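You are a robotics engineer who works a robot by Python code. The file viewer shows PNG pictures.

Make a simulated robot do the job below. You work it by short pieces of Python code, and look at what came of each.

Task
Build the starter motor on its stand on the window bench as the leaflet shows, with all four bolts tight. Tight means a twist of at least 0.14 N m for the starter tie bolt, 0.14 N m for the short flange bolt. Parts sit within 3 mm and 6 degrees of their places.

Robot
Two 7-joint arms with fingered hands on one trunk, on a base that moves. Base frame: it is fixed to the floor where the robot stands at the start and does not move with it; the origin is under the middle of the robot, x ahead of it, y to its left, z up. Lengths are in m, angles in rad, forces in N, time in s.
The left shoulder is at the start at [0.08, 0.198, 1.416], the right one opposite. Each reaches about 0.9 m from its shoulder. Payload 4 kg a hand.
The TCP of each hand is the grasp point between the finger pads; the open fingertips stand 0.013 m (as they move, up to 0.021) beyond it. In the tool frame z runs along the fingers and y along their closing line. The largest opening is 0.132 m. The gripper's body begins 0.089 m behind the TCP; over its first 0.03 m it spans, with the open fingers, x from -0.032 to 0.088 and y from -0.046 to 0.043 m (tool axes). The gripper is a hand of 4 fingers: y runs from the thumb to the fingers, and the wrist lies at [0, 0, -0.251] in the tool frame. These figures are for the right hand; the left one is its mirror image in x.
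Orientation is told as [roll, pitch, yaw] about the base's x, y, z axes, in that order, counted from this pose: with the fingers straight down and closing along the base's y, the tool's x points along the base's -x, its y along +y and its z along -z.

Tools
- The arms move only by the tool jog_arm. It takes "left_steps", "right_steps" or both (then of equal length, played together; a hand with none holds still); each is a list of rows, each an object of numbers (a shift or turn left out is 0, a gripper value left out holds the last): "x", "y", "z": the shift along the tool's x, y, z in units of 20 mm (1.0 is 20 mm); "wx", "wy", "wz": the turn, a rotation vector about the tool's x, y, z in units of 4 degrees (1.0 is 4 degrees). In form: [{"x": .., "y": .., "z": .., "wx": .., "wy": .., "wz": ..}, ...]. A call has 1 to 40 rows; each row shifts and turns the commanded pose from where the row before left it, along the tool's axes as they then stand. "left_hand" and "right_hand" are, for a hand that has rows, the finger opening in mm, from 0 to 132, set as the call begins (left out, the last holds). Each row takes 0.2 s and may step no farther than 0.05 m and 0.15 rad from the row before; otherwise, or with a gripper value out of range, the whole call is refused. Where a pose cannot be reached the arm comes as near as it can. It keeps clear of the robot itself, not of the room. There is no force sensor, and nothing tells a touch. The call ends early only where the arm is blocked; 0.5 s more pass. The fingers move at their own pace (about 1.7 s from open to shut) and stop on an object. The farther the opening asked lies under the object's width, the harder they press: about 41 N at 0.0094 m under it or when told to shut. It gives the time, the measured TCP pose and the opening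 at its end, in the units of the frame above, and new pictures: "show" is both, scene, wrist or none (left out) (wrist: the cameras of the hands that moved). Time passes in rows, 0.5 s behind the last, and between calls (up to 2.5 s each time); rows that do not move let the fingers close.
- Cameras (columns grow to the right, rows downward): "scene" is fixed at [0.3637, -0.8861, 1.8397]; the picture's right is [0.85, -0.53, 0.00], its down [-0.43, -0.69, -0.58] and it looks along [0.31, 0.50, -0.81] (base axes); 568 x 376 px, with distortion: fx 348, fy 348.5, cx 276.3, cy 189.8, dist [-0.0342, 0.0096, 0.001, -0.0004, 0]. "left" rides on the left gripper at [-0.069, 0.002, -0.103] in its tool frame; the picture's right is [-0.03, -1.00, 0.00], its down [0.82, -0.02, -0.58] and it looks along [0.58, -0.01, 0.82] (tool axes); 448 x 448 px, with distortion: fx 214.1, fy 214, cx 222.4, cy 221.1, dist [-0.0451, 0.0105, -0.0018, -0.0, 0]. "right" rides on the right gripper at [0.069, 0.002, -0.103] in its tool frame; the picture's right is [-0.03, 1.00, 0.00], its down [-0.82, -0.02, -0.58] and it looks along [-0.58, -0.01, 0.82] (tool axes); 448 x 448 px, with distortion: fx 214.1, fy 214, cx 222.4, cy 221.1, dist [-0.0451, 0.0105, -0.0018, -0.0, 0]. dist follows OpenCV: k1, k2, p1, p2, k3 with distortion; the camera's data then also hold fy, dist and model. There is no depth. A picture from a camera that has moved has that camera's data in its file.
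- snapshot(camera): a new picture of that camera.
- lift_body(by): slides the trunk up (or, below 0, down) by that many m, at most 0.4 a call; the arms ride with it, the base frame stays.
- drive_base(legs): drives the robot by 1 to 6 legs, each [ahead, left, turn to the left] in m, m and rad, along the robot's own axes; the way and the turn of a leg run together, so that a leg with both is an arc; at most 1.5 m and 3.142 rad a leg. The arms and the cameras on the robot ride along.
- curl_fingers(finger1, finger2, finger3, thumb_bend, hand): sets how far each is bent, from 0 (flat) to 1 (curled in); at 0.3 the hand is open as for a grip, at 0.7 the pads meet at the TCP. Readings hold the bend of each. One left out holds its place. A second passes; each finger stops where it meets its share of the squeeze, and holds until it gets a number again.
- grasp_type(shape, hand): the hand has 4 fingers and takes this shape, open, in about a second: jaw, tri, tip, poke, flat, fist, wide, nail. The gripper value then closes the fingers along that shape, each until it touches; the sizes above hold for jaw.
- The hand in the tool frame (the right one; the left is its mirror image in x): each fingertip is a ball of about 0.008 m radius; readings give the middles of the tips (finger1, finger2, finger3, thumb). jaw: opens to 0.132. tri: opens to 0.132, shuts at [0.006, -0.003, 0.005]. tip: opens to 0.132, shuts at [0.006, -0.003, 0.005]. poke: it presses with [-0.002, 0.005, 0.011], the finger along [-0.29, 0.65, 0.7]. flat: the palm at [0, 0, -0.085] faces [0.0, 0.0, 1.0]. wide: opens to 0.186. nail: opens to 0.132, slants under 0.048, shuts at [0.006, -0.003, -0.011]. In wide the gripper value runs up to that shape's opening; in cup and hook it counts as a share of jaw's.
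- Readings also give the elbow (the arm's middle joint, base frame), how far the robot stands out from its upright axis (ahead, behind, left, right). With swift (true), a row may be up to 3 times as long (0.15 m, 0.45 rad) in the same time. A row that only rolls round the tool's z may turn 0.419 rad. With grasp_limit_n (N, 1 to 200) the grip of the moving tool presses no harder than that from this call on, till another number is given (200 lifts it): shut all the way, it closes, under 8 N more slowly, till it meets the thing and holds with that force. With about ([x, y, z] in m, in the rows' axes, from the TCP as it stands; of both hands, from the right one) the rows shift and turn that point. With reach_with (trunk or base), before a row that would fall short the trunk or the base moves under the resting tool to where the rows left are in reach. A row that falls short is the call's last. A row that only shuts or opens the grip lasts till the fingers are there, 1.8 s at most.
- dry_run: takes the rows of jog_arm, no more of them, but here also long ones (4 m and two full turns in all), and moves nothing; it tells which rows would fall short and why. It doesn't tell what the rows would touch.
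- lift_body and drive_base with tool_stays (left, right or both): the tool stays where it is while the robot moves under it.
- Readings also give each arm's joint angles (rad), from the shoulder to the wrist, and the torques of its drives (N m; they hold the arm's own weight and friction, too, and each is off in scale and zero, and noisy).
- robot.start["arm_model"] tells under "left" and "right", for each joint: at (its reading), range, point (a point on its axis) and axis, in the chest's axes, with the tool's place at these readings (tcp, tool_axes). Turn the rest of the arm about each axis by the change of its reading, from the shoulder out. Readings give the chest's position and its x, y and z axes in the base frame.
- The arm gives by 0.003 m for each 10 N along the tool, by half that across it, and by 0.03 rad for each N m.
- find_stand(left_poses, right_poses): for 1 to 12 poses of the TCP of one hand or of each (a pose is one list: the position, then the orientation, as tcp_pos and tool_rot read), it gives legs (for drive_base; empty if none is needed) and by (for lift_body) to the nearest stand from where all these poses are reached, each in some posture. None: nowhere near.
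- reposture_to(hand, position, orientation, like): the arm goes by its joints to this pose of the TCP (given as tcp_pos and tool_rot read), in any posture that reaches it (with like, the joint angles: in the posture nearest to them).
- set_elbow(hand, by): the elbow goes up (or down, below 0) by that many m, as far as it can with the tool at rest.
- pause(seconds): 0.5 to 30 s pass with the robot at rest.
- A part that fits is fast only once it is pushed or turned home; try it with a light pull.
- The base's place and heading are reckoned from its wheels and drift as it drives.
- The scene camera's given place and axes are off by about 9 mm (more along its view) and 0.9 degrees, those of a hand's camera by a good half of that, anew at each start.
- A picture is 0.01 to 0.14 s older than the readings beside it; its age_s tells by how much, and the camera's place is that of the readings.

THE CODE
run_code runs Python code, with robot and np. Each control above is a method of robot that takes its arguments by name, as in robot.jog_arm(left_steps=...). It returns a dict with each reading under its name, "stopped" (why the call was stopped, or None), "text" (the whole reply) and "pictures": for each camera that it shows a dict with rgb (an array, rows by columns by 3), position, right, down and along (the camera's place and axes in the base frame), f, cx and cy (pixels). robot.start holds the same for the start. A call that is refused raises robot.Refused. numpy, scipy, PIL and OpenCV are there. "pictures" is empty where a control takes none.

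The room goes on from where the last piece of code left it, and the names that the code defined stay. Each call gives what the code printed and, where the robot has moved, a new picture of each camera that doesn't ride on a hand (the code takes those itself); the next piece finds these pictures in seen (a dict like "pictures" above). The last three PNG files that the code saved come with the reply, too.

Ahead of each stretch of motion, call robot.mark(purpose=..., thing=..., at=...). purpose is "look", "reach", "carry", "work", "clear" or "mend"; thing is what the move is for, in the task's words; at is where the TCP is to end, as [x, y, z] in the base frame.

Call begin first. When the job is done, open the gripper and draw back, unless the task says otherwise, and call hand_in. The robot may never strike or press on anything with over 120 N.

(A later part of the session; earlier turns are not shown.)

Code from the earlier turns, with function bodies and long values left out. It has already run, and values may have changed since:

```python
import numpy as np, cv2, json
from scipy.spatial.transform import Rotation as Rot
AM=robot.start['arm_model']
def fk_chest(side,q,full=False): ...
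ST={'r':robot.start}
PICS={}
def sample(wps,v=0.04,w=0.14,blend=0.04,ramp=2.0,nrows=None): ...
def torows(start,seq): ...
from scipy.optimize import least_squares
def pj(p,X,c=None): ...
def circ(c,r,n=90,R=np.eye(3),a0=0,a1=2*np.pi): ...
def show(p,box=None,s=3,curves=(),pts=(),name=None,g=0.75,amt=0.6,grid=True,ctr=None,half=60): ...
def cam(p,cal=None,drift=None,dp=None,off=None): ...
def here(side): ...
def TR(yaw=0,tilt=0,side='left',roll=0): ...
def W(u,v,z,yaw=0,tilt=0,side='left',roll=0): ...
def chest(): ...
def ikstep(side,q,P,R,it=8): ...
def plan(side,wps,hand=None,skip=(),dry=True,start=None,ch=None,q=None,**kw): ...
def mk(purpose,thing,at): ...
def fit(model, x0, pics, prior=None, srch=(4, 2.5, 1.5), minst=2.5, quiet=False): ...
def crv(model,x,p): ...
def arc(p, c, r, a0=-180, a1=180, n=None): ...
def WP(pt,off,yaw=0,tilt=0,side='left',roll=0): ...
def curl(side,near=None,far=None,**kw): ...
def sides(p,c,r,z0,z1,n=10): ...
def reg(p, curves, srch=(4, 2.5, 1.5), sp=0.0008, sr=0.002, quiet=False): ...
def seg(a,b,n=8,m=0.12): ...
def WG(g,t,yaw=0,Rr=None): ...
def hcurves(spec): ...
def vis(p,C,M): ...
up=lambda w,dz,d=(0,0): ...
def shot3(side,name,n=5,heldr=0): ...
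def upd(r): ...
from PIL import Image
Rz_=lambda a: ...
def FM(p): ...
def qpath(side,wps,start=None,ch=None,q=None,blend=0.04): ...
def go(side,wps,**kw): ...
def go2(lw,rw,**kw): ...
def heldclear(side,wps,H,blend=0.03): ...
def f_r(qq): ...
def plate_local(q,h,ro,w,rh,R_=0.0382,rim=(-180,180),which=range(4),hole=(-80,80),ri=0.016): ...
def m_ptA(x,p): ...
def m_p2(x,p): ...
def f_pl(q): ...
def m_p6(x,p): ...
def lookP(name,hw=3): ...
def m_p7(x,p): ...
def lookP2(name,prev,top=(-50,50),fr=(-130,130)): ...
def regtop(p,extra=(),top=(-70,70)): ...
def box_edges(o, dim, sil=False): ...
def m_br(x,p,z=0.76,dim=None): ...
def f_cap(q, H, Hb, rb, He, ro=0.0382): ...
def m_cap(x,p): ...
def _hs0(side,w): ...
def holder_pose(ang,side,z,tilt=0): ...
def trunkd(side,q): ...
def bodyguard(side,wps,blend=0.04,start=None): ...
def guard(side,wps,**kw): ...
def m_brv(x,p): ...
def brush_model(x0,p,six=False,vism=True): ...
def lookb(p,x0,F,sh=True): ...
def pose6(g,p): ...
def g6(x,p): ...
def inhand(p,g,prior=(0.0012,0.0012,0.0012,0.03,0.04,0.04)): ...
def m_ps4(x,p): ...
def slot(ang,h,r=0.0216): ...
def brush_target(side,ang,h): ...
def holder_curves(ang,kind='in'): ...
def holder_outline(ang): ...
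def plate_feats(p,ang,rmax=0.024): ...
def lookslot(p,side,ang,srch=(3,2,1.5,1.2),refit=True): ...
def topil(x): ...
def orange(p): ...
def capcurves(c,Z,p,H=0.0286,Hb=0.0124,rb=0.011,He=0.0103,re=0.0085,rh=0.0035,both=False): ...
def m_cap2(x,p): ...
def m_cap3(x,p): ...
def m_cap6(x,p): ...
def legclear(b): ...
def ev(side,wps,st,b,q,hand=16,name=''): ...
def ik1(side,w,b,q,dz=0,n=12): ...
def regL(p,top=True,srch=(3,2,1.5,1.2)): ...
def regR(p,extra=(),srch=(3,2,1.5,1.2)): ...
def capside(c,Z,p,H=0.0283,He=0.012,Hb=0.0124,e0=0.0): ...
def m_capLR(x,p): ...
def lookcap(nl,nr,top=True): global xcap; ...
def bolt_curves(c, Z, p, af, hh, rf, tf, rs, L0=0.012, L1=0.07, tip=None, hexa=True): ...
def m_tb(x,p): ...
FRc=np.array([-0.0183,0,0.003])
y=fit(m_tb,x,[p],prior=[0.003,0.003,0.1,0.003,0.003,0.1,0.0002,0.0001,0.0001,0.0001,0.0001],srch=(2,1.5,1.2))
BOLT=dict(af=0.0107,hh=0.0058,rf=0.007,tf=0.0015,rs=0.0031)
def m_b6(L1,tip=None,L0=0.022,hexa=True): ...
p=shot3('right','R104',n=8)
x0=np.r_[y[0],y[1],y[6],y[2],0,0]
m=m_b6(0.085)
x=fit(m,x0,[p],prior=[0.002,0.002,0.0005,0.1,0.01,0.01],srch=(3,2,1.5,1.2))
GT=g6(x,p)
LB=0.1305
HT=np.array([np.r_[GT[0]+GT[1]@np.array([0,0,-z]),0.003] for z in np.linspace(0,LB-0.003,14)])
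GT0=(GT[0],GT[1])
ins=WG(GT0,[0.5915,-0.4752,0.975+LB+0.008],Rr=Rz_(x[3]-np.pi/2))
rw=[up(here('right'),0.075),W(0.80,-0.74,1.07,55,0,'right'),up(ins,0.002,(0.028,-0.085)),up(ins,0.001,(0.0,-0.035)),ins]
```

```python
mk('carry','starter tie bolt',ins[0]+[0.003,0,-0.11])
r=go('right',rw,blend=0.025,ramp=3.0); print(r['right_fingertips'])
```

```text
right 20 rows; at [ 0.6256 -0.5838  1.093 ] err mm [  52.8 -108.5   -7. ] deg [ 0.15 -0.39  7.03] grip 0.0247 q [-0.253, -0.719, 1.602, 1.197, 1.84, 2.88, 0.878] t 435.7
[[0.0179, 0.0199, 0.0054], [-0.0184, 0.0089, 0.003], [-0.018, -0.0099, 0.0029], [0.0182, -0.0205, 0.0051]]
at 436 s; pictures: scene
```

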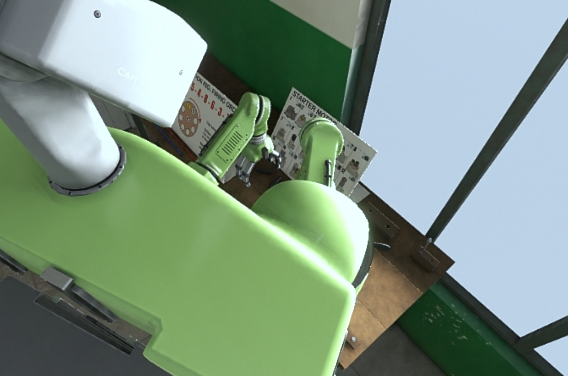

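```python
pl=shot3('left','L154',n=8); pr=shot3('right','R105',n=8); pl['dp']=PICS['L152']['dp'].copy()
x0=pose6(GT0,pr); m=m_b6(0.125,0.1305)
Image.fromarray(np.hstack([show(pl,s=2,curves=crv(m,x0,pl)),show(pr,s=2,curves=crv(m,x0,pr))])).save('a.png')
tipx=x0[:3]+[0,0,-0.13]
Image.fromarray(np.hstack([show(pl,ctr=tipx,half=45,s=10),show(pr,ctr=tipx,half=45,s=10)])).save('b.png'); print(pr['tips'])
```

```text
[[ 0.0179  0.0199  0.0054]
 [-0.0184  0.0089  0.003 ]
 [-0.018  -0.0099  0.0029]
 [ 0.0182 -0.0205  0.0051]]
at 436 s; pictures: a.png, b.png
```

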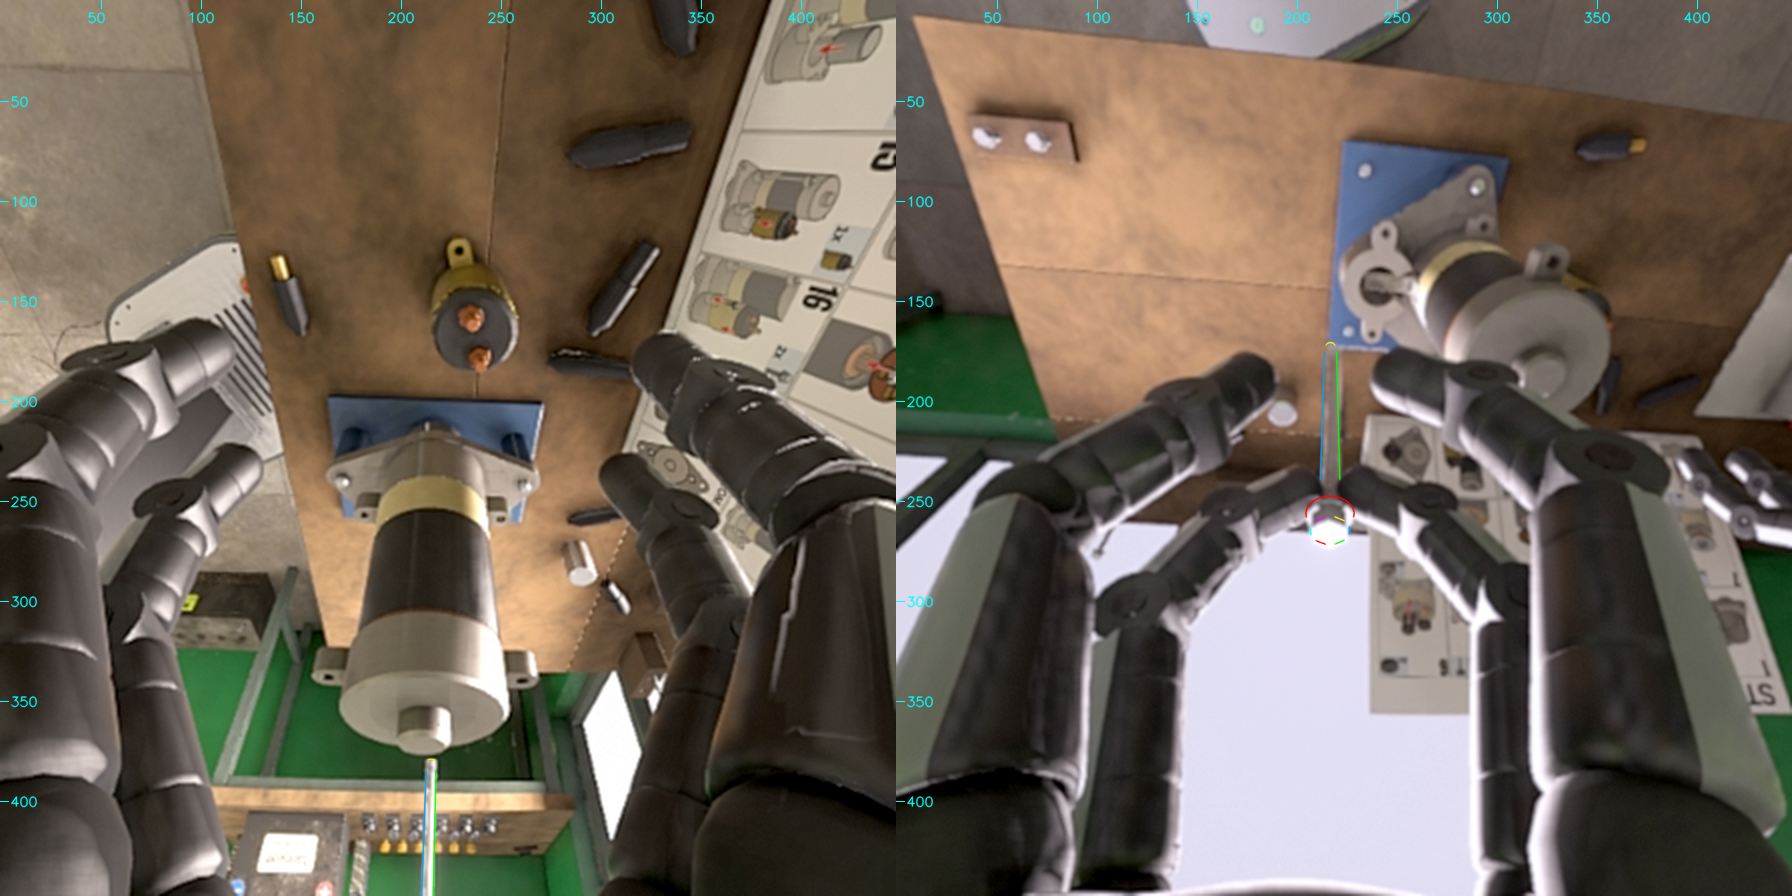

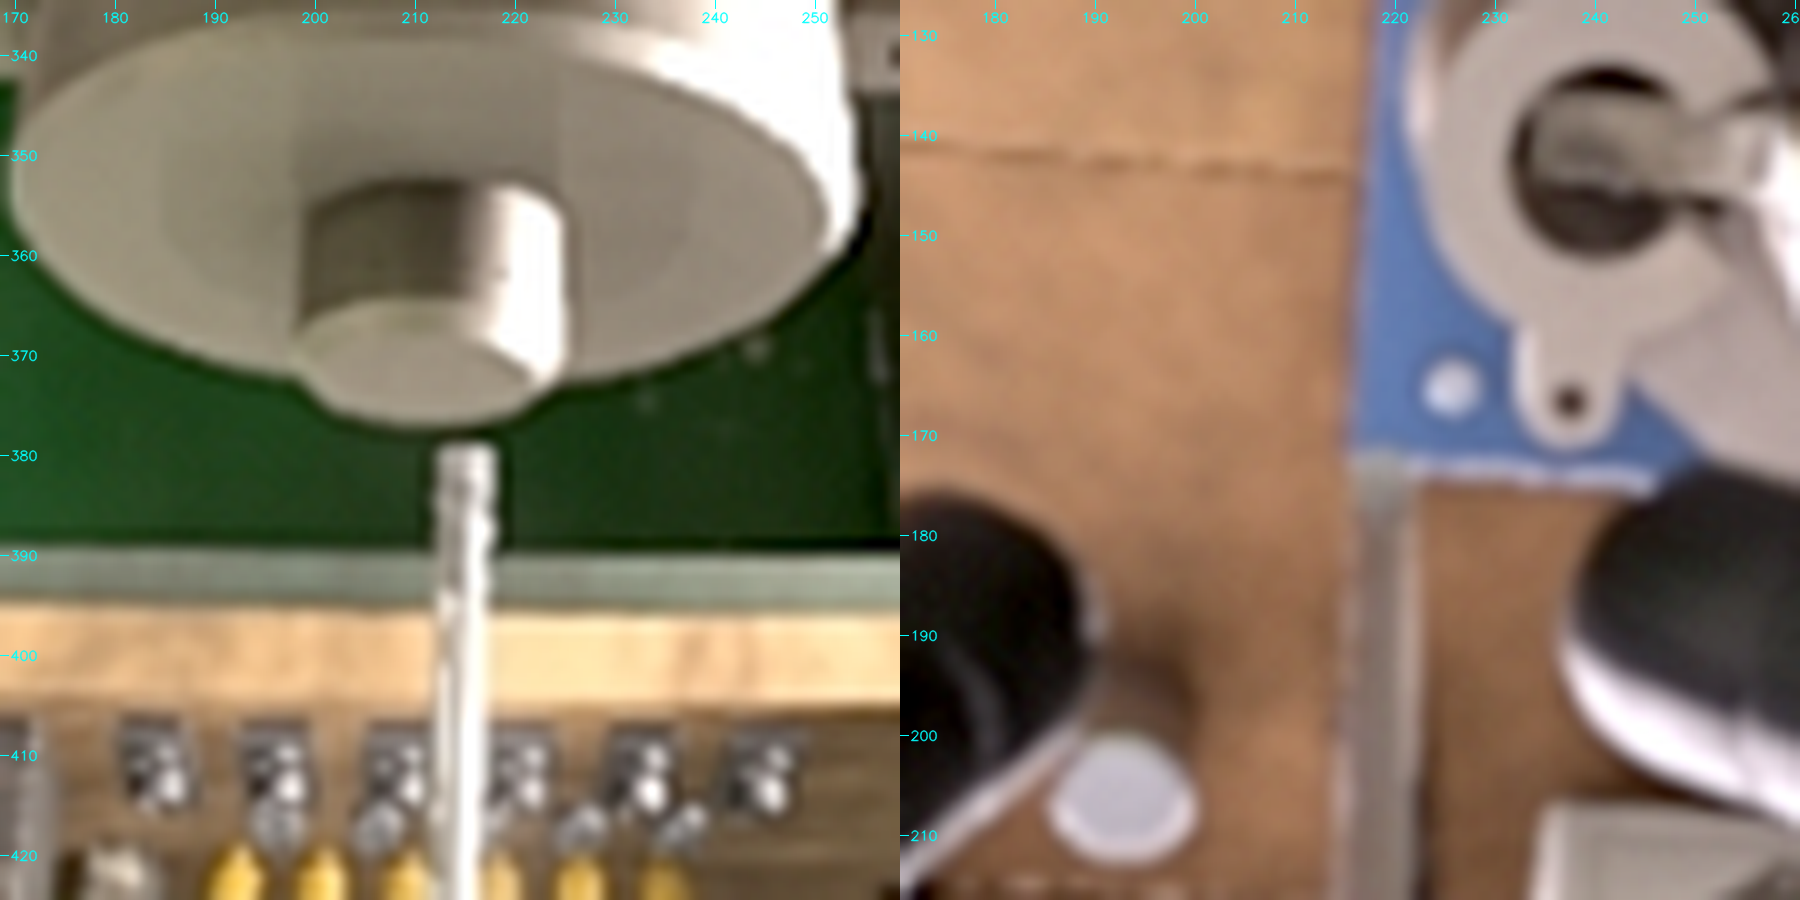

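```python
print(r['stopped']); print([l for l in r['text'].split('\n') if 'trunk' in l or 'chest pos' in l])
def dry(side,wps,**kw):
    st=here(side); rows=torows(st,sample([st]+list(wps),**kw)); return robot.dry_run(**{side+'_steps':rows[:40]})['text'].split('\n')[0]
Q=qpath('right',[ins]); print(Q.round(2))
print(dry('right',[ins],v=0.01))
for dz in (0,-0.005,-0.01):
    w=[up(ins,-0.03,(0.02,-0.07)),up(ins,-0.02+dz,(0.0,-0.035)),up(ins,dz,(0,-0.02)),up(ins,dz)]
    print(dz,dry('right',w,v=0.01,blend=0.01),qpath('right',w,blend=0.01)[-4:,[2,5]].round(3).tolist())
```

```text
None
['trunk travel left (down, up): [-0.834, 0.005]', 'chest position: [0.2882, -0.6324, 1.4318]']
[[-0.27 -0.71  1.61  1.18  1.86  2.86  0.92]
 [-0.3  -0.7   1.61  1.17  1.86  2.86  0.96]
 [-0.33 -0.68  1.61  1.15  1.86  2.86  1.  ]
 [-0.35 -0.67  1.61  1.13  1.86  2.86  1.03]
 [-0.38 -0.65  1.6   1.12  1.86  2.86  1.06]
 [-0.4  -0.63  1.6   1.1   1.86  2.86  1.1 ]
 [-0.43 -0.61  1.6   1.08  1.86  2.86  1.13]
 [-0.45 -0.58  1.59  1.07  1.86  2.86  1.17]
 [-0.47 -0.56  1.58  1.05  1.86  2.86  1.2 ]
 [-0.49 -0.53  1.58  1.03  1.86  2.86  1.23]
 [-0.52 -0.51  1.57  1.01  1.86  2.86  1.26]
 [-0.54 -0.48  1.55  1.    1.86  2.86  1.29]
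 [-0.56 -0.45  1.54  0.98  1.86  2.86  1.32]]
every row is in reach
0 every row is in reach [[1.546, 2.862], [1.578, 2.862], [1.57, 2.862], [1.544, 2.861]]
-0.005 every row is in reach [[1.511, 2.862], [1.543, 2.862], [1.535, 2.862], [1.509, 2.861]]
-0.01 every row is in reach [[1.474, 2.862], [1.506, 2.862], [1.499, 2.862], [1.473, 2.861]]
at 436 s; pictures: scene
```

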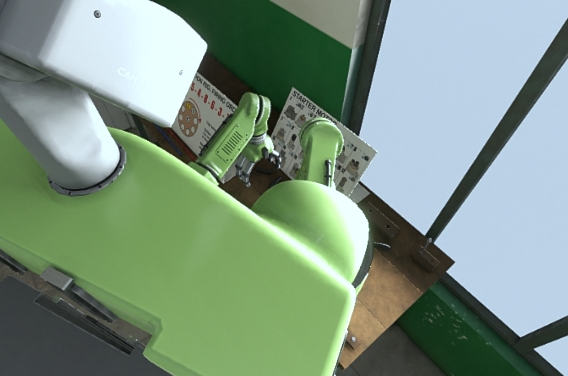

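```python
from scipy.optimize import minimize
def margin(side,w,ch=None,q0=None):
    C,CR=ch or chest(); P=CR.T@(w[0]-C); R=CR.T@w[1]; rg=np.array(AM[side]['range']); q0=np.array(ST['r'][side+'_joint angles']) if q0 is None else q0
    q=q0.copy()
    for i in range(10): q,e=ikstep(side,q,P,R)
    def con(x):
        p,r_=fk_chest(side,x[:7],True)[:2]; return np.r_[P-p,0.25*Rot.from_matrix(R@r_.T).as_rotvec()]
    so=minimize(lambda x:-x[7],np.r_[q,0],method='SLSQP',constraints=[{'type':'eq','fun':con},{'type':'ineq','fun':lambda x:np.r_[x[:7]-rg[:,0]-x[7],rg[:,1]-x[:7]-x[7]]}],options=dict(maxiter=60))
    return round(so.x[7],3),so.x[:7].round(2),round(np.linalg.norm(con(so.x)),4)
print('here',margin('right',here('right')))
print('near vertical',margin('right',ins))
for t in (-25,-15,-8,8,15,25):
    for yw in (0,-15,15):
        w=WP([0.594,-0.4752,1.097],FRc,yw,t,'right'); print('tilt',t,'yaw',yw,'wrist',(w[0]-0.25*w[1][:,2]).round(3),margin('right',w))
wf=WP([0.690,-0.4752,1.097],FRc,180,0,'right'); print('far',margin('right',wf,q0=np.array([-0.37,-0.12,1.55,0.5,2.35,2.22,-1.56])))
```

```text
here (np.float64(0.03), array([-0.25, -0.74,  1.63,  1.18,  1.89,  2.83,  0.92]), np.float64(0.0))
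near vertical (np.float64(0.072), array([-0.56, -0.47,  1.59,  0.94,  1.92,  2.79,  1.39]), np.float64(0.0))
tilt -25 yaw 0 wrist [ 0.684 -0.475  1.334] (np.float64(-0.064), array([-0.35, -0.15,  1.72,  0.23,  2.15,  2.93,  1.17]), np.float64(0.0))
tilt -25 yaw -15 wrist [ 0.681 -0.499  1.334] (np.float64(-0.01), array([-0.31, -0.27,  1.67,  0.48,  2.27,  2.87,  1.49]), np.float64(0.0))
tilt -25 yaw 15 wrist [ 0.681 -0.452  1.334] (np.float64(-0.081), array([-0.38, -0.03,  1.74,  0.02,  2.05,  2.94,  0.89]), np.float64(0.0))
tilt -15 yaw 0 wrist [ 0.642 -0.475  1.346] (np.float64(-0.042), array([-0.42, -0.31,  1.7 ,  0.52,  2.04,  2.9 ,  1.23]), np.float64(0.0))
tilt -15 yaw -15 wrist [ 0.64  -0.488  1.346] (np.float64(0.01), array([-0.4 , -0.35,  1.65,  0.67,  2.13,  2.85,  1.55]), np.float64(0.0))
tilt -15 yaw 15 wrist [ 0.64  -0.463  1.346] (np.float64(-0.081), array([-0.44, -0.26,  1.74,  0.4 ,  1.95,  2.94,  0.93]), np.float64(0.0))
tilt -8 yaw 0 wrist [ 0.611 -0.475  1.35 ] (np.float64(-0.001), array([-0.48, -0.39,  1.66,  0.71,  1.97,  2.86,  1.29]), np.float64(0.0))
tilt -8 yaw -15 wrist [ 0.611 -0.48   1.35 ] (np.float64(0.035), array([-0.48, -0.39,  1.62,  0.78,  2.03,  2.83,  1.59]), np.float64(0.0))
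tilt -8 yaw 15 wrist [ 0.611 -0.471  1.35 ] (np.float64(-0.032), array([-0.49, -0.38,  1.69,  0.65,  1.92,  2.89,  1.  ]), np.float64(0.0))
tilt 8 yaw 0 wrist [ 0.541 -0.475  1.345] (np.float64(0.141), array([-0.64, -0.49,  1.52,  1.06,  1.83,  2.72,  1.46]), np.float64(0.0))
tilt 8 yaw -15 wrist [ 0.542 -0.461  1.345] (np.float64(0.116), array([-0.65, -0.45,  1.54,  0.96,  1.8 ,  2.75,  1.71]), np.float64(0.0))
tilt 8 yaw 15 wrist [ 0.542 -0.489  1.345] (np.float64(0.164), array([-0.62, -0.53,  1.49,  1.14,  1.88,  2.7 ,  1.21]), np.float64(0.0))
tilt 15 yaw 0 wrist [ 0.511 -0.475  1.337] (np.float64(0.215), array([-0.72, -0.52,  1.44,  1.18,  1.77,  2.65,  1.54]), np.float64(0.0))
tilt 15 yaw -15 wrist [ 0.514 -0.454  1.337] (np.float64(0.16), array([-0.73, -0.46,  1.5 ,  1.02,  1.7 ,  2.7 ,  1.76]), np.float64(0.0))
tilt 15 yaw 15 wrist [ 0.514 -0.497  1.337] (np.float64(0.27), array([-0.69, -0.56,  1.39,  1.31,  1.86,  2.59,  1.31]), np.float64(0.0))
tilt 25 yaw 0 wrist [ 0.47  -0.475  1.319] (np.float64(0.327), array([-0.83, -0.53,  1.33,  1.3 ,  1.68,  2.54,  1.67]), np.float64(0.0))
tilt 25 yaw -15 wrist [ 0.475 -0.443  1.319] (np.float64(0.225), array([-0.84, -0.46,  1.43,  1.06,  1.57,  2.64,  1.85]), np.float64(0.0))
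tilt 25 yaw 15 wrist [ 0.475 -0.507  1.319] (np.float64(0.43), array([-0.79, -0.58,  1.23,  1.51,  1.82,  2.43,  1.47]), np.float64(0.0))
far (np.float64(0.272), array([-0.31, -0.02,  1.39,  0.6 ,  2.09,  2.59, -1.84]), np.float64(0.0))
at 436 s; pictures: none, as the robot has not moved
```

```python
print('failed waypoint',margin('right',up(ins,0.002,(0.028,-0.085))))
# bolt in hand, refit from both cameras
cl=regL(pl,top=False)
cr=[vis(pr,c,FM(pr)) for c in hcurves(['e-','s-','s+','rs'])]; reg(pr,cr,srch=(3,2,1.5,1.2),sp=0.002,sr=0.001)
def m_bolt(x,p):
    Z=Rot.from_rotvec([x[4],x[5],0]).as_matrix()@Rz_(x[3]); L=x[6]
    cs=bolt_curves(x[:3],Z,p,BOLT['af'],BOLT['hh'],BOLT['rf'],BOLT['tf'],0.0026,0.024,L-0.003,L,True)
    out=[]
    for c in cs:
        uv=pj(p,c); out.append((c,((uv[:,1]<444)&(uv[:,1]>3)).astype(float)))
    return out
x0=np.r_[pose6(GT0,pr),0.1305]
x=fit(m_bolt,x0,[pl,pr],prior=[0.001,0.001,0.001,0.1,0.03,0.03,0.003],srch=(3,2,1.5,1.2)); GT=g6(x[:6],pr); LB=x[6]
print('head in tool',(GT[0]*1000).round(2),'axis in tool',GT[1][:,2].round(4),'L',LB)
Image.fromarray(np.hstack([show(pl,box=(170,358,260,448),s=10,curves=crv(m_bolt,x,pl)),show(pr,box=(165,165,277,277),s=8,curves=crv(m_bolt,x,pr))[:900].repeat(1,0) if False else np.pad(show(pr,box=(165,165,277,277),s=8,curves=crv(m_bolt,x,pr)),((0,4),(0,0),(0,0)))])).save('a.png')
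def bolt_at(tip,yaw,g=None):
    # hand pose with the bolt upright, its tip at `tip`, hand yaw given
    g=g or GT; R0=TR(yaw,0,'right'); ax=R0@g[1][:,2]; k=np.cross(ax,[0,0,1]); R=Rot.from_rotvec(k).as_matrix()@R0
    return (np.array(tip)+[0,0,LB]-R@g[0],R)
ins=bolt_at([0.5925,-0.4752,0.981],3)
rw=[bolt_at([0.600,-0.535,0.955],6),bolt_at([0.584,-0.497,0.965],4),bolt_at([0.585,-0.485,0.981],3),ins]
fine=sample([here('right')]+rw,v=0.01,blend=0.012,ramp=0); print([margin('right',w)[0] for w in fine]); print(guard('right',rw))
heldclear('right',rw,np.array([np.r_[GT[0]+GT[1]@np.array([0,0,-z]),0.003] for z in np.linspace(0,LB-0.003,30)]),blend=0.012); plan('right',rw,hand=22,blend=0.012,v=0.02);
```

```text
failed waypoint (np.float64(-0.018), array([-0.35, -0.75,  1.68,  1.15,  1.84,  2.88,  1.1 ]), np.float64(0.0))
reg L154 [-0.1  1.7  0.1 -0.4  0.1  0.1] rms px 0.36 92
reg R105 [-0.1  1.7  0.1  0.1  0.   0. ] rms px 0.16 64
fit [  645.2  -579.8  1107.3 -1468.      9.9     1.3   130.8] +- [ 0.56  0.13  0.53 69.31  2.47  5.49  0.64] rms px 0.37 n 77
head in tool [-19.65   0.21 -14.09] axis in tool [-0.0065  0.0086 -0.9999] L 0.130764922296454
[np.float64(0.045), np.float64(0.058), np.float64(0.072), np.float64(0.085), np.float64(0.099), np.float64(0.112), np.float64(0.118), np.float64(0.116), np.float64(0.112), np.float64(0.108), np.float64(0.098), np.float64(0.077), np.float64(0.063), np.float64(0.078)]
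0.107
held clear {'motor': (0.007, 27), 'ear1': (0.005, 24), 'comm': (0.035, 27)}
right 9 rows; every row is in reach | close: {} of 14 | ik 0.0003 [-0.56 -0.45  1.54  0.98  1.85  2.86  1.27]
at 436 s; pictures: scene, a.png
```

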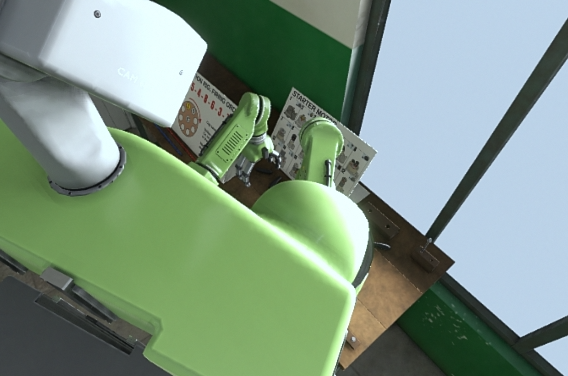

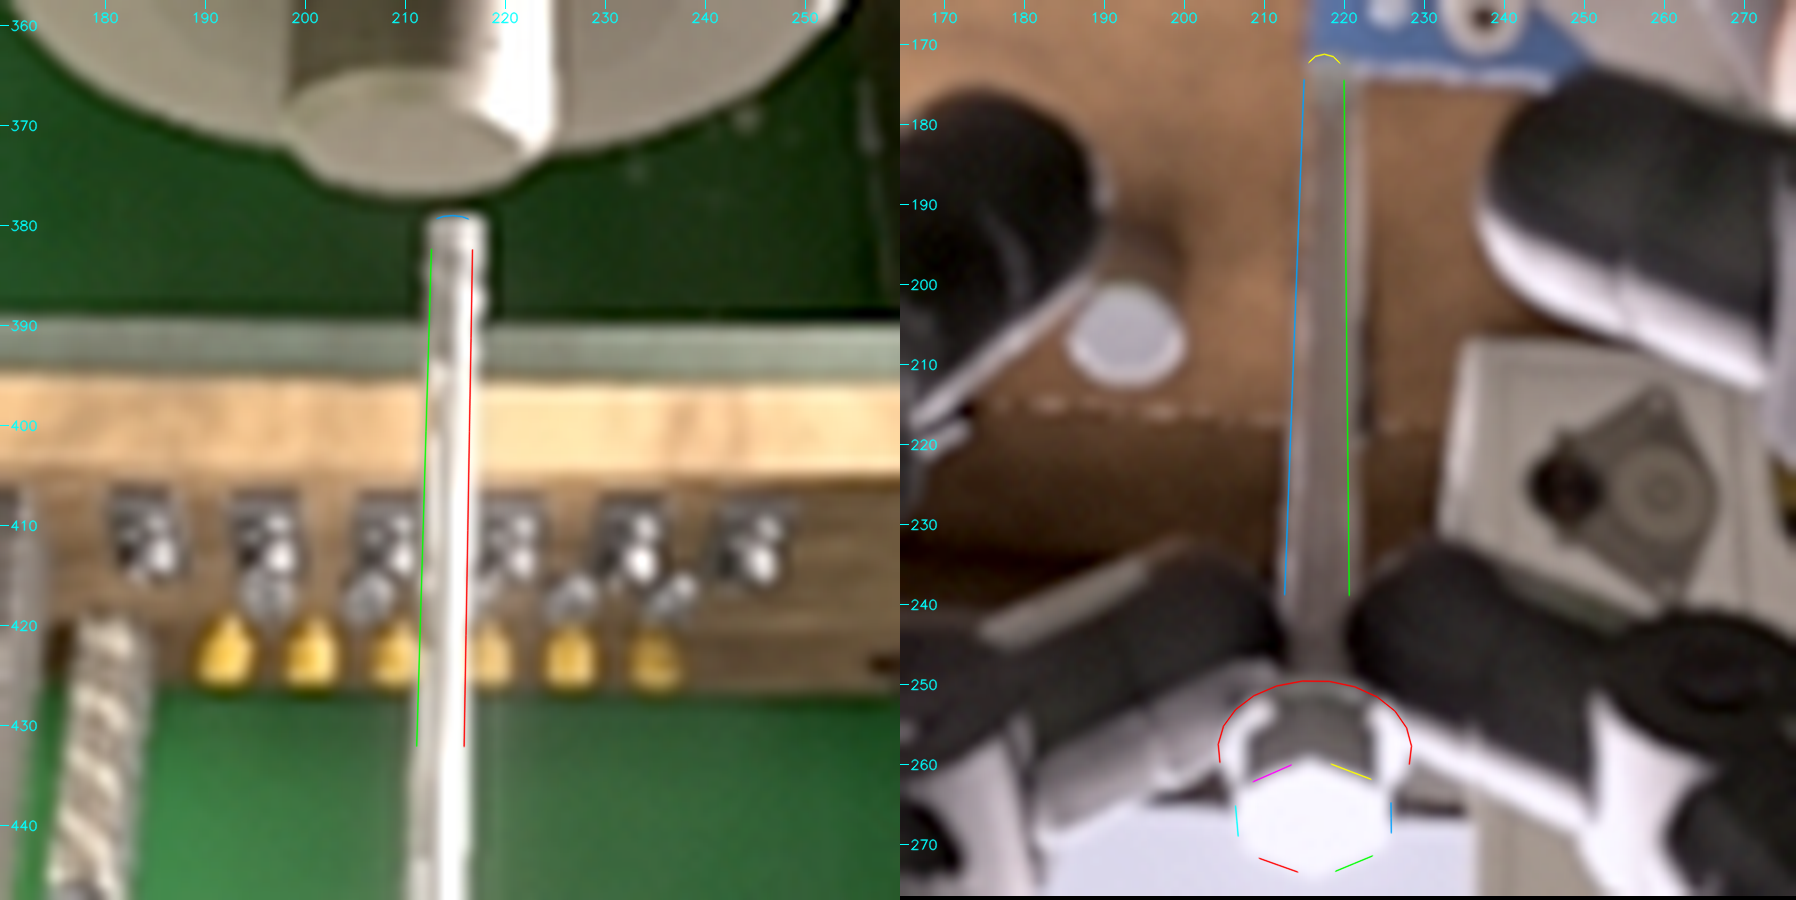

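```python
def shiftpx(a,b,box):
    x0,y0,x1,y1=box; A=cv2.cvtColor(a['rgb'].astype(np.uint8),cv2.COLOR_RGB2GRAY).astype(np.float32); B=cv2.cvtColor(b['rgb'].astype(np.uint8),cv2.COLOR_RGB2GRAY).astype(np.float32)
    T=A[y0:y1,x0:x1]; yy,xx=np.mgrid[y0:y1,x0:x1].astype(np.float32)
    def res(v): 
        S=cv2.remap(cv2.resize(B,None,fx=1,fy=1),xx+np.float32(v[0]),yy+np.float32(v[1]),cv2.INTER_CUBIC); return (S*v[2]+v[3]-T).ravel()
    from scipy.ndimage import map_coordinates
    def res(v): return (map_coordinates(B,[yy+v[1],xx+v[0]],order=3)*v[2]+v[3]-T).ravel()
    return least_squares(res,[0,0,1,0],diff_step=None,x_scale=[1,1,0.1,10],jac='3-point').x[:2].round(2)
from scipy.ndimage import map_coordinates
def shiftpx(a,b,box):
    x0,y0,x1,y1=box; A=a['rgb'].astype(float).mean(2); B=b['rgb'].astype(float).mean(2)[y0-8:y1+8,x0-8:x1+8]
    T=A[y0:y1,x0:x1]; yy,xx=np.mgrid[8:8+y1-y0,8:8+x1-x0].astype(float)
    f=lambda v:(map_coordinates(B,[yy+v[1],xx+v[0]],order=3)*v[2]+v[3]-T).ravel()
    return least_squares(f,[0.01,0.01,1,0],x_scale=[1,1,0.1,10]).x[:2].round(2)
pa=shot3('right','R106',n=6); print('since R105',shiftpx(pr,pa,(204,256,229,278)))
r=upd(robot.jog_arm(right_steps=[{'z':0.}],grasp_limit_n=2)); print(r['t'],r['right_fingertips'],r['right_bend'],r['right_shape'])
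pb=shot3('right','R107',n=6); print('after',shiftpx(pa,pb,(204,256,229,278)))
Image.fromarray(np.hstack([show(q_,box=(185,215,250,285),s=12) for q_ in (pa,pb)])).save('a.png')
```

```text
since R105 [-0.  0.]
437.0 [[0.0179, 0.0199, 0.0054], [-0.0184, 0.0089, 0.003], [-0.018, -0.0099, 0.0029], [0.0182, -0.0205, 0.0051]] [0.63, 0.7, 0.7, 0.63] fingers
after [-0.06 -0.47]
at 437 s; pictures: scene, a.png
```

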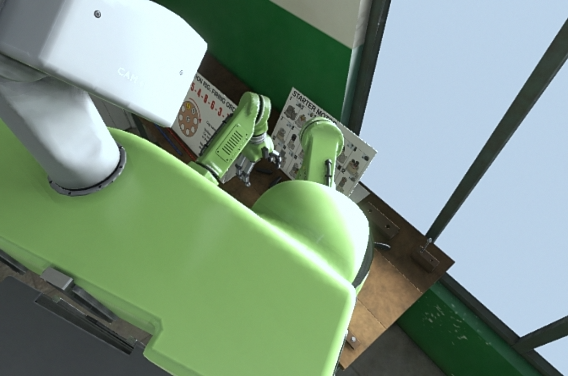

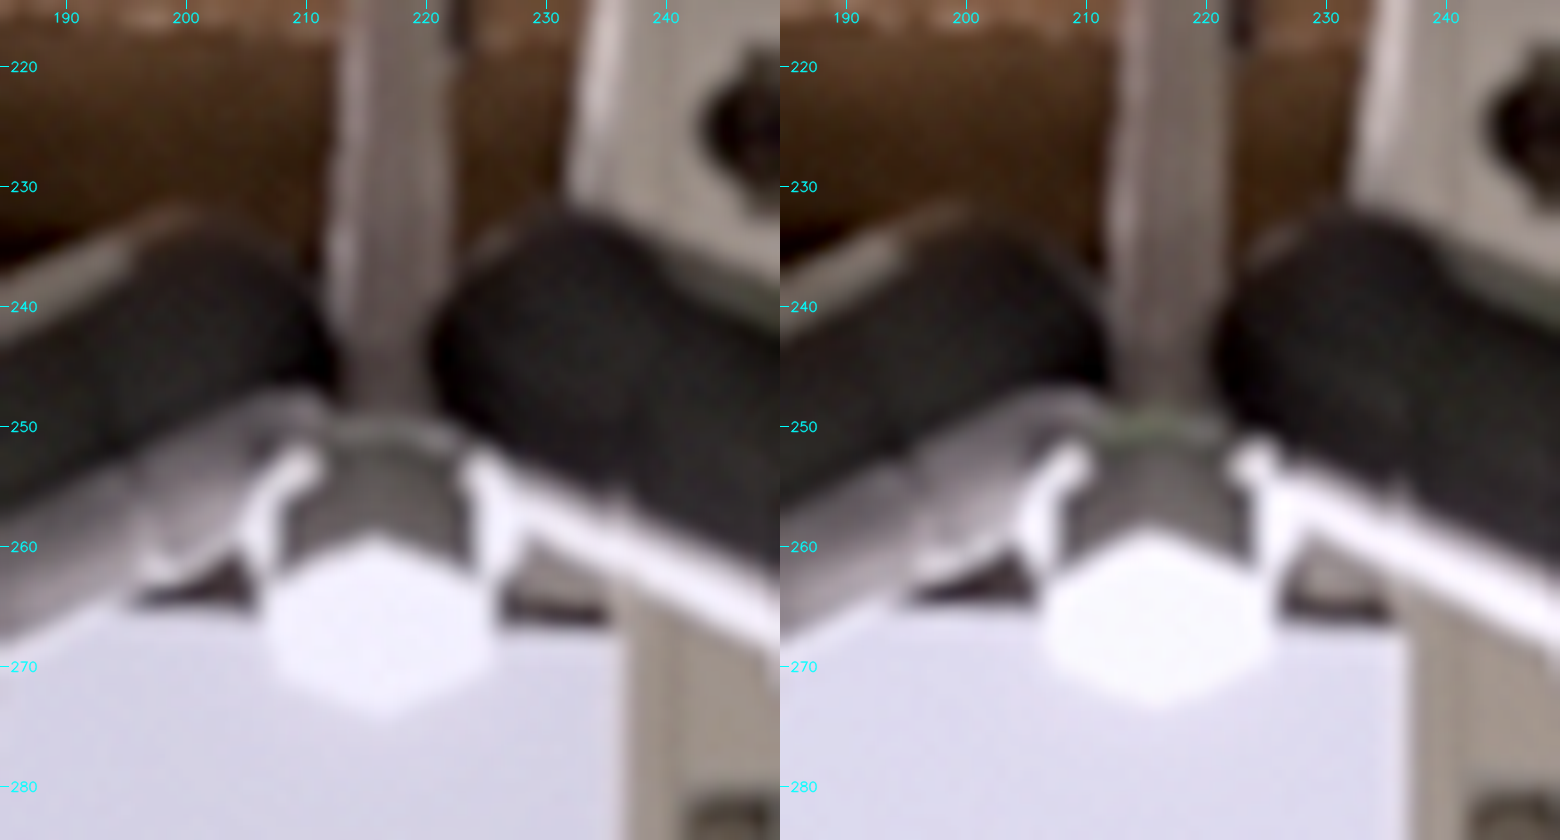

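```python
mk('carry','starter tie bolt',ins[0]+[0.002,0,-0.11])
r=go('right',rw,blend=0.012,v=0.02,ramp=2.0); print(r['right_fingertips'],[l for l in r['text'].split('\n') if 'reach' in l])
```

```text
right 10 rows; at [ 0.5713 -0.4753  1.0983] err mm [-1.7  1.   0.8] deg [ 0.11  0.21 -0.03] grip 0.0247 q [-0.569, -0.445, 1.529, 0.993, 1.834, 2.876, 1.26] t 440.1
[[0.0179, 0.0199, 0.0054], [-0.0184, 0.0089, 0.003], [-0.018, -0.0099, 0.0029], [0.0182, -0.0205, 0.0051]] []
at 440 s; pictures: scene
```

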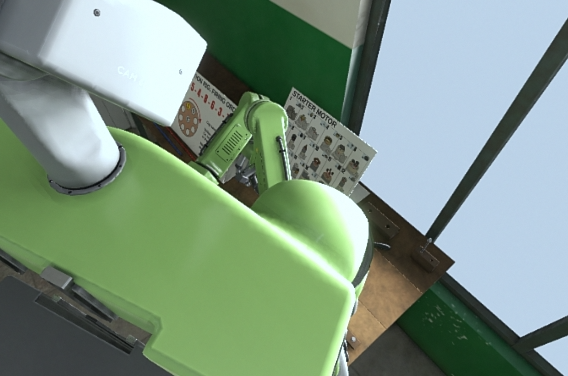

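```python
def cap_feats(p):
    cs=[]
    if p['side']=='left' or True:
        cs+=[circ(EARH['near'],0.0033,14),circ(EARH['far'],0.0033,14)]
    return cs
# cap's ear holes from L153 / R105
pl0=PICS['L153']; pl0['dp']=PICS['L152']['dp'].copy(); regL(pl0,top=False)
def m_ears(x,p):
    C=[circ([x[0],x[1],x[4]],x[5],14)]
    if p['side']=='left': C+=[circ([x[2],x[3],x[4]],x[5],14)]
    return C
xe=fit(m_ears,[0.594,-0.4755,0.690,-0.4745,0.975,0.0033],[pl0,PICS['L154'],PICS['R105']],prior=[0.002,0.002,0.002,0.002,0.002,0.0005],srch=(2,1.5,1.2))
EARH={'near':xe[[0,1,4]],'far':xe[[2,3,4]]}
pl=shot3('left','L155',n=8); pr=shot3('right','R108',n=8); pl['dp']=PICS['L154']['dp'].copy()
x0=np.r_[pose6(GT,pr),LB]
tipx=x0[:3]+[0,0,-LB]
Image.fromarray(np.hstack([show(pl,ctr=tipx,half=30,s=15,curves=crv(m_bolt,x0,pl)+cap_feats(pl)),show(pr,ctr=tipx,half=30,s=15,curves=crv(m_bolt,x0,pr)+cap_feats(pr))])).save('b.png'); print(pr['tips'],shiftpx(pb,pr,(204,256,229,278)))
show(pr,s=2,name='a.png');
```

```text
reg L153 [-0.3  1.2 -0.  -0.5  0.1  0.1] rms px 0.33 91
fit [ 593.5 -475.   689.5 -475.   974.6    2.8] +- [0.18 0.23 0.24 0.46 0.16 0.11] rms px 0.18 n 70
[[ 0.0179  0.0199  0.0054]
 [-0.0184  0.0089  0.003 ]
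 [-0.018  -0.0099  0.0029]
 [ 0.0182 -0.0205  0.0051]] [ 0.08 -0.65]
a.png R108 box (0, 0, 448, 448) s 2
at 440 s; pictures: b.png, a.png
```

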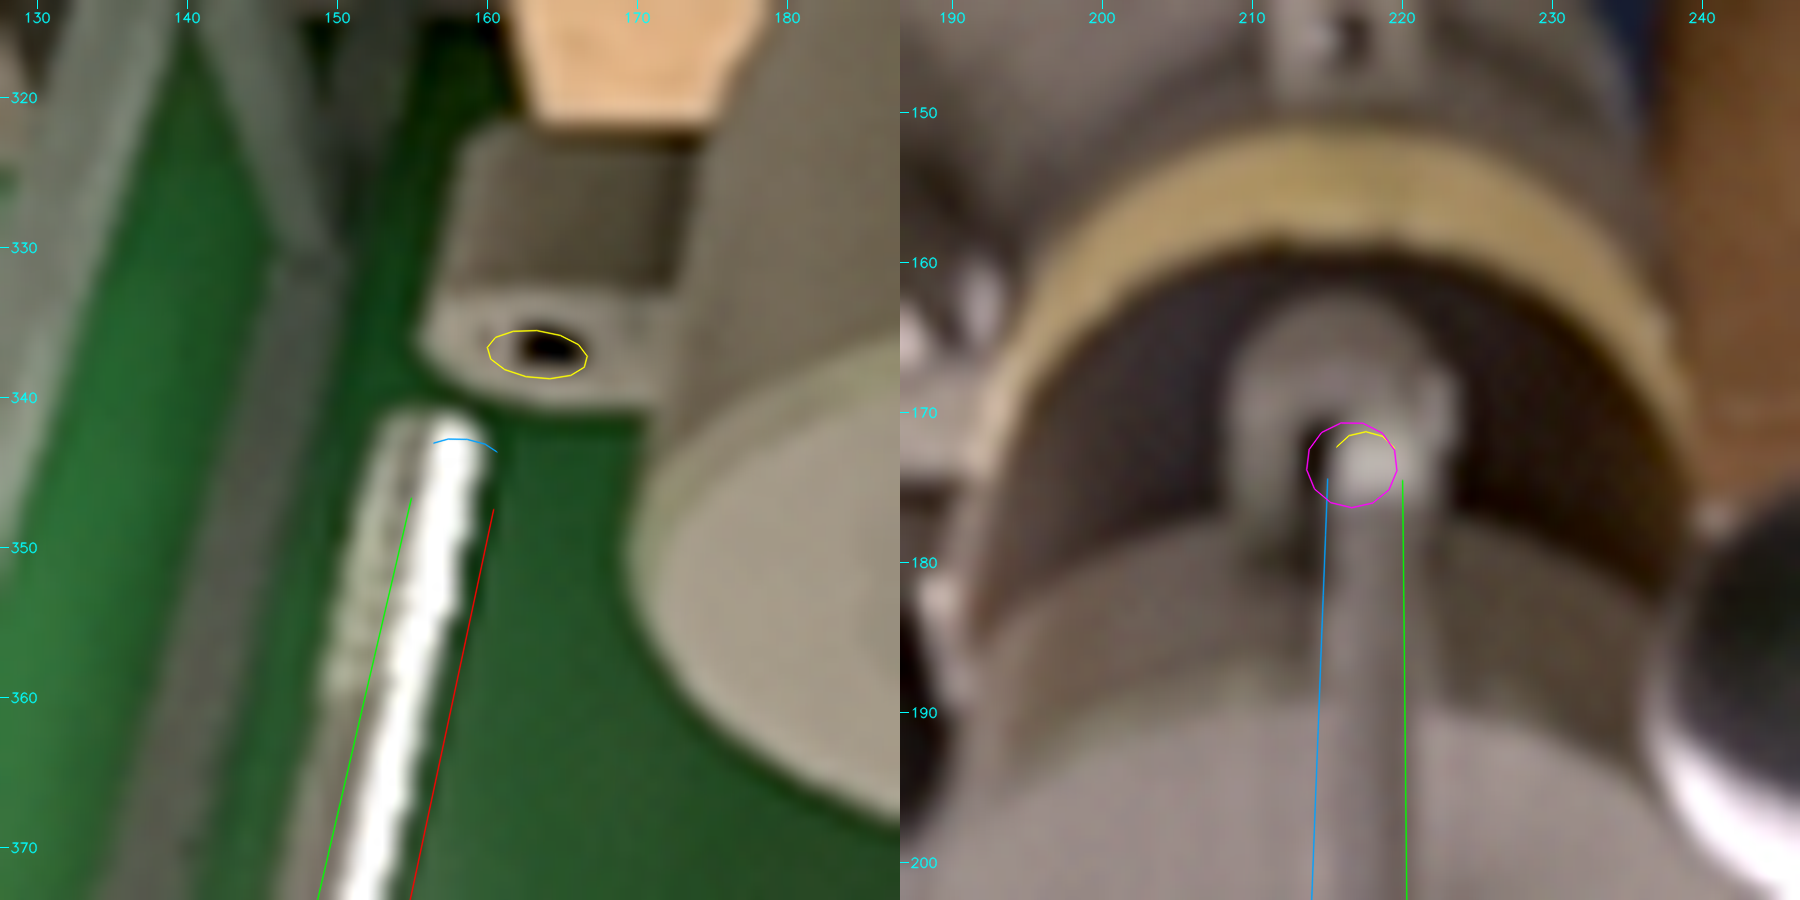

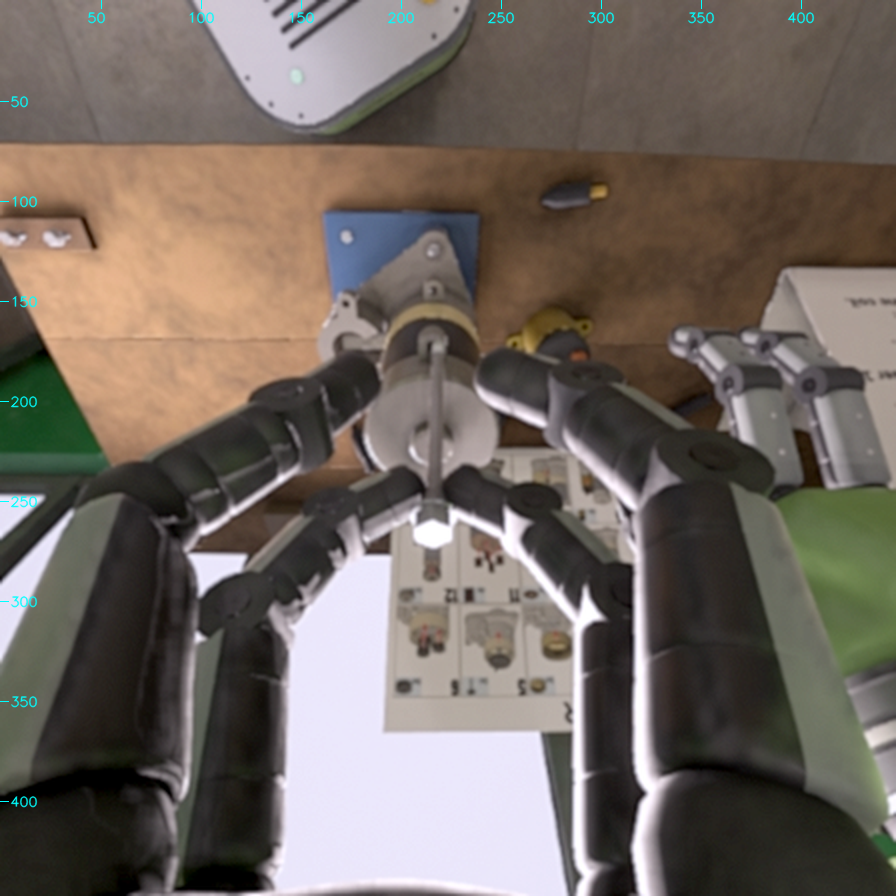

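```python
def ear_outline(which,z=None,r=0.008):
    c=EARH[which].copy(); s=-1 if which=='near' else 1
    a=np.radians(np.linspace(-90,90,12)); return [np.c_[c[0]+s*r*np.cos(a),c[1]+r*np.sin(a),np.full(12,c[2])]]+[seg(c+[0,t*r,0],c+[-s*0.006,t*r,0],3,0.1) for t in (-1,1)]
def m_shank(zlo,zhi,tip=True,rs=0.003):
    # x: tip u,v,z, lean du/dz, dv/dz
    def m(x,p):
        ax=np.array([x[3],x[4],1.]); ax/=np.linalg.norm(ax); Z=Rot.from_rotvec(np.cross([0,0,1],ax)).as_matrix(); c=np.array(x[:3]); q={'_o':Z.T@(cam(p)[0]-c),'side':p['side']}
        rng=zlo[p['side']] if isinstance(zlo,dict) else [(zlo,zhi)]
        C=[]
        for a,b in rng: C+=sides(q,[0,0,0],rs,a,b,max(4,int((b-a)/0.004)))
        if tip: C+=[arc(q,[0,0,0.0003],rs*0.85,-50,50,5)]
        out=[]
        for k in C:
            k=k@Z.T+c; uv=pj(p,k); out.append((k,((uv[:,1]<444)&(uv[:,1]>3)).astype(float)))
        return out
    return m
def looktip(pl,pr,which,x0=None):
    cl=regL(pl,top=False)
    cr=ear_outline(which)+hcurves(['e-' if which=='near' else 'e+','s-' if which=='near' else 's+']); reg(pr,cr,srch=(2.5,1.5,1.2),sp=np.array([0.002,0.002,0.0007]),sr=0.001)
    xb=pose6(GT,pr); Z=Rot.from_rotvec([xb[4],xb[5],0]).as_matrix(); ax=Z[:,2]
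    x0=np.r_[xb[:3]-LB*ax,ax[0],ax[1]] if x0 is None else x0
    m=m_shank({'left':[(0.002,0.06)],'right':[(0.003,0.10)]},0)
    x=fit(m,x0,[pl,pr],prior=[0.003,0.003,0.0015,0.02,0.02],srch=(3,2,1.5,1.2))
    print('tip - hole mm',((x[:3]-EARH[which])*1000).round(2),'lean deg',np.degrees(x[3:5]).round(2),'| by grip',((x0[:3]-EARH[which])*1000).round(2))
    Image.fromarray(np.hstack([show(pl,ctr=x[:3],half=30,s=15,curves=crv(m,x,pl)+cap_feats(pl)),show(pr,ctr=x[:3],half=30,s=15,curves=crv(m,x,pr)+cr)])).save('b.png'); return x
x=looktip(pl,pr,'near')
```

```text
reg L155 [-0.7  1.1  0.4 -0.6  0.1 -0. ] rms px 0.38 95
reg R108 [ 0.2  0.9  0.  -0.  -0.   0. ] rms px 0.33 47
fit [ 591.4 -472.2  979.9   14.7  -13. ] +- [0.25 0.23 0.32 6.77 3.66] rms px 0.36 n 78
tip - hole mm [-2.07  2.84  5.31] lean deg [ 0.84 -0.74] | by grip [-2.82  1.89  7.11]
at 440 s; pictures: b.png
```

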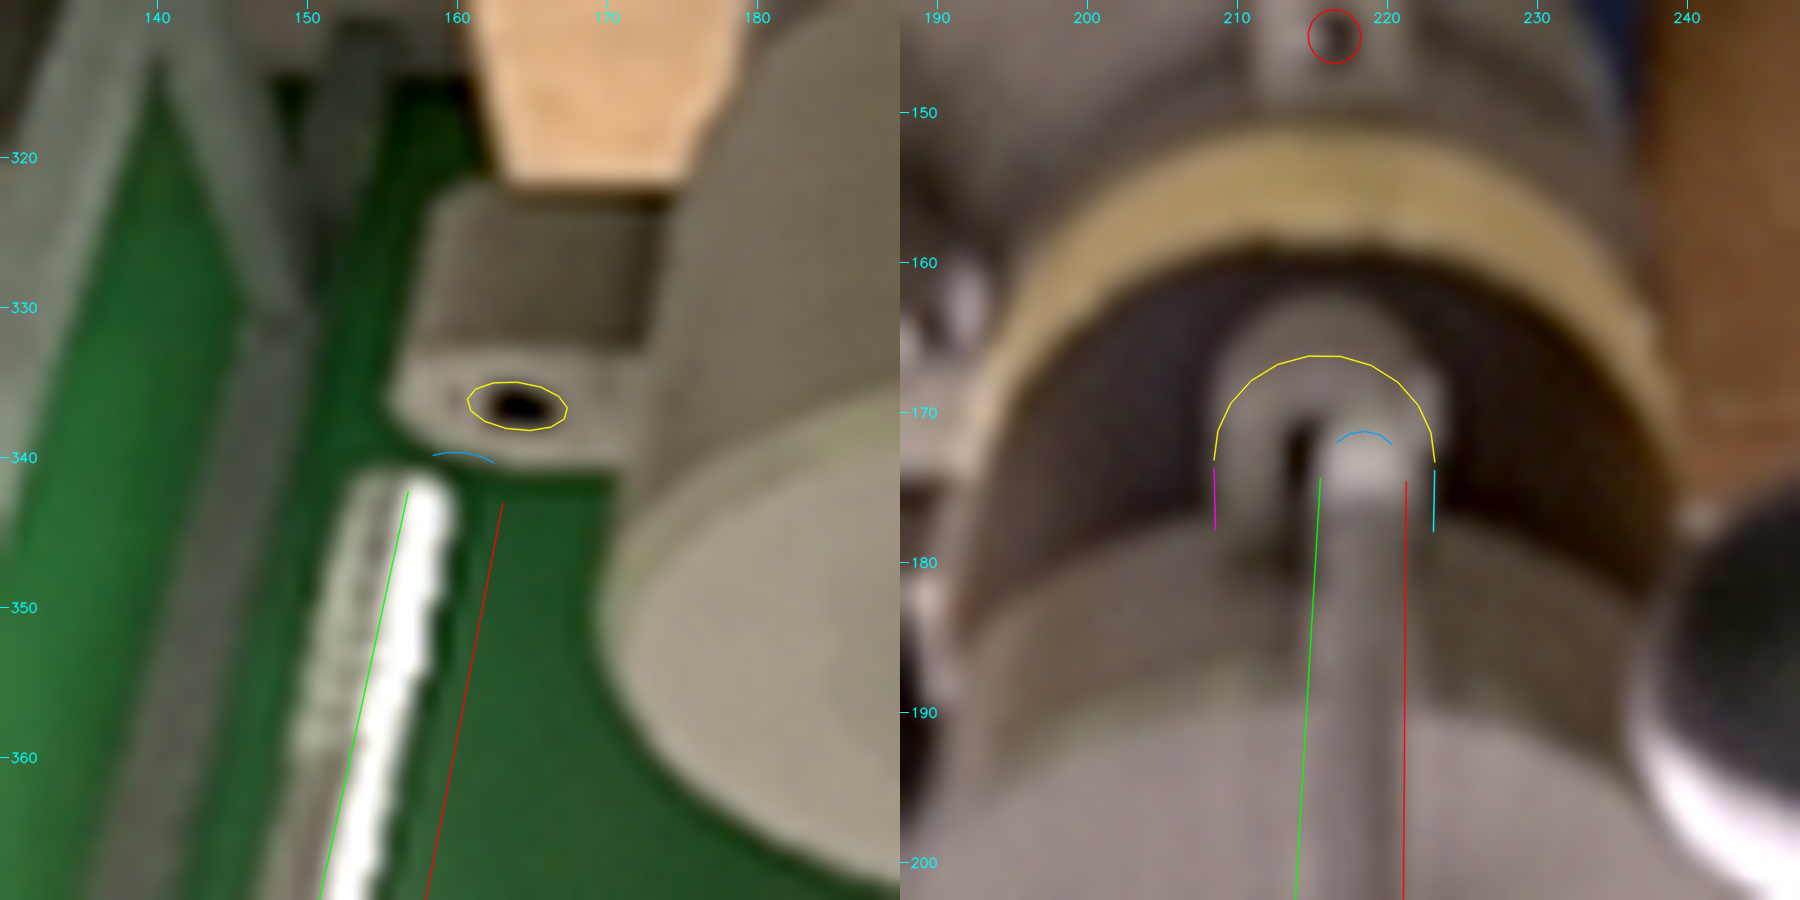

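```python
def ear_outline(which,z=None,r=0.008):
    c=EARH[which].copy(); s=-1 if which=='near' else 1
    a=np.radians(np.linspace(-65,65,10)); return [np.c_[c[0]+s*r*np.cos(a),c[1]+r*np.sin(a),np.full(10,c[2]-0.012)]]+[seg(c+[s*0.001,t*r,0],c+[-s*0.006,t*r,0],4,0.1) for t in (-1,1)]
x0=x.copy(); x0[0]-=0.003; x0[2]+=0.001; x0[3]+=0.005
x=looktip(pl,pr,'near',x0)
```

```text
reg L155 [-0.7  1.1  0.4 -0.6  0.1 -0. ] rms px 0.39 96
reg R108 [ 0.1  0.9  0.  -0.  -0.1  0. ] rms px 0.29 50
fit [ 587.8 -471.9  981.6   18.9  -17. ] +- [0.26 0.23 0.3  7.13 3.71] rms px 0.32 n 76
tip - hole mm [-5.65  3.09  6.95] lean deg [ 1.08 -0.98] | by grip [-5.07  2.84  6.31]
at 440 s; pictures: b.png
```

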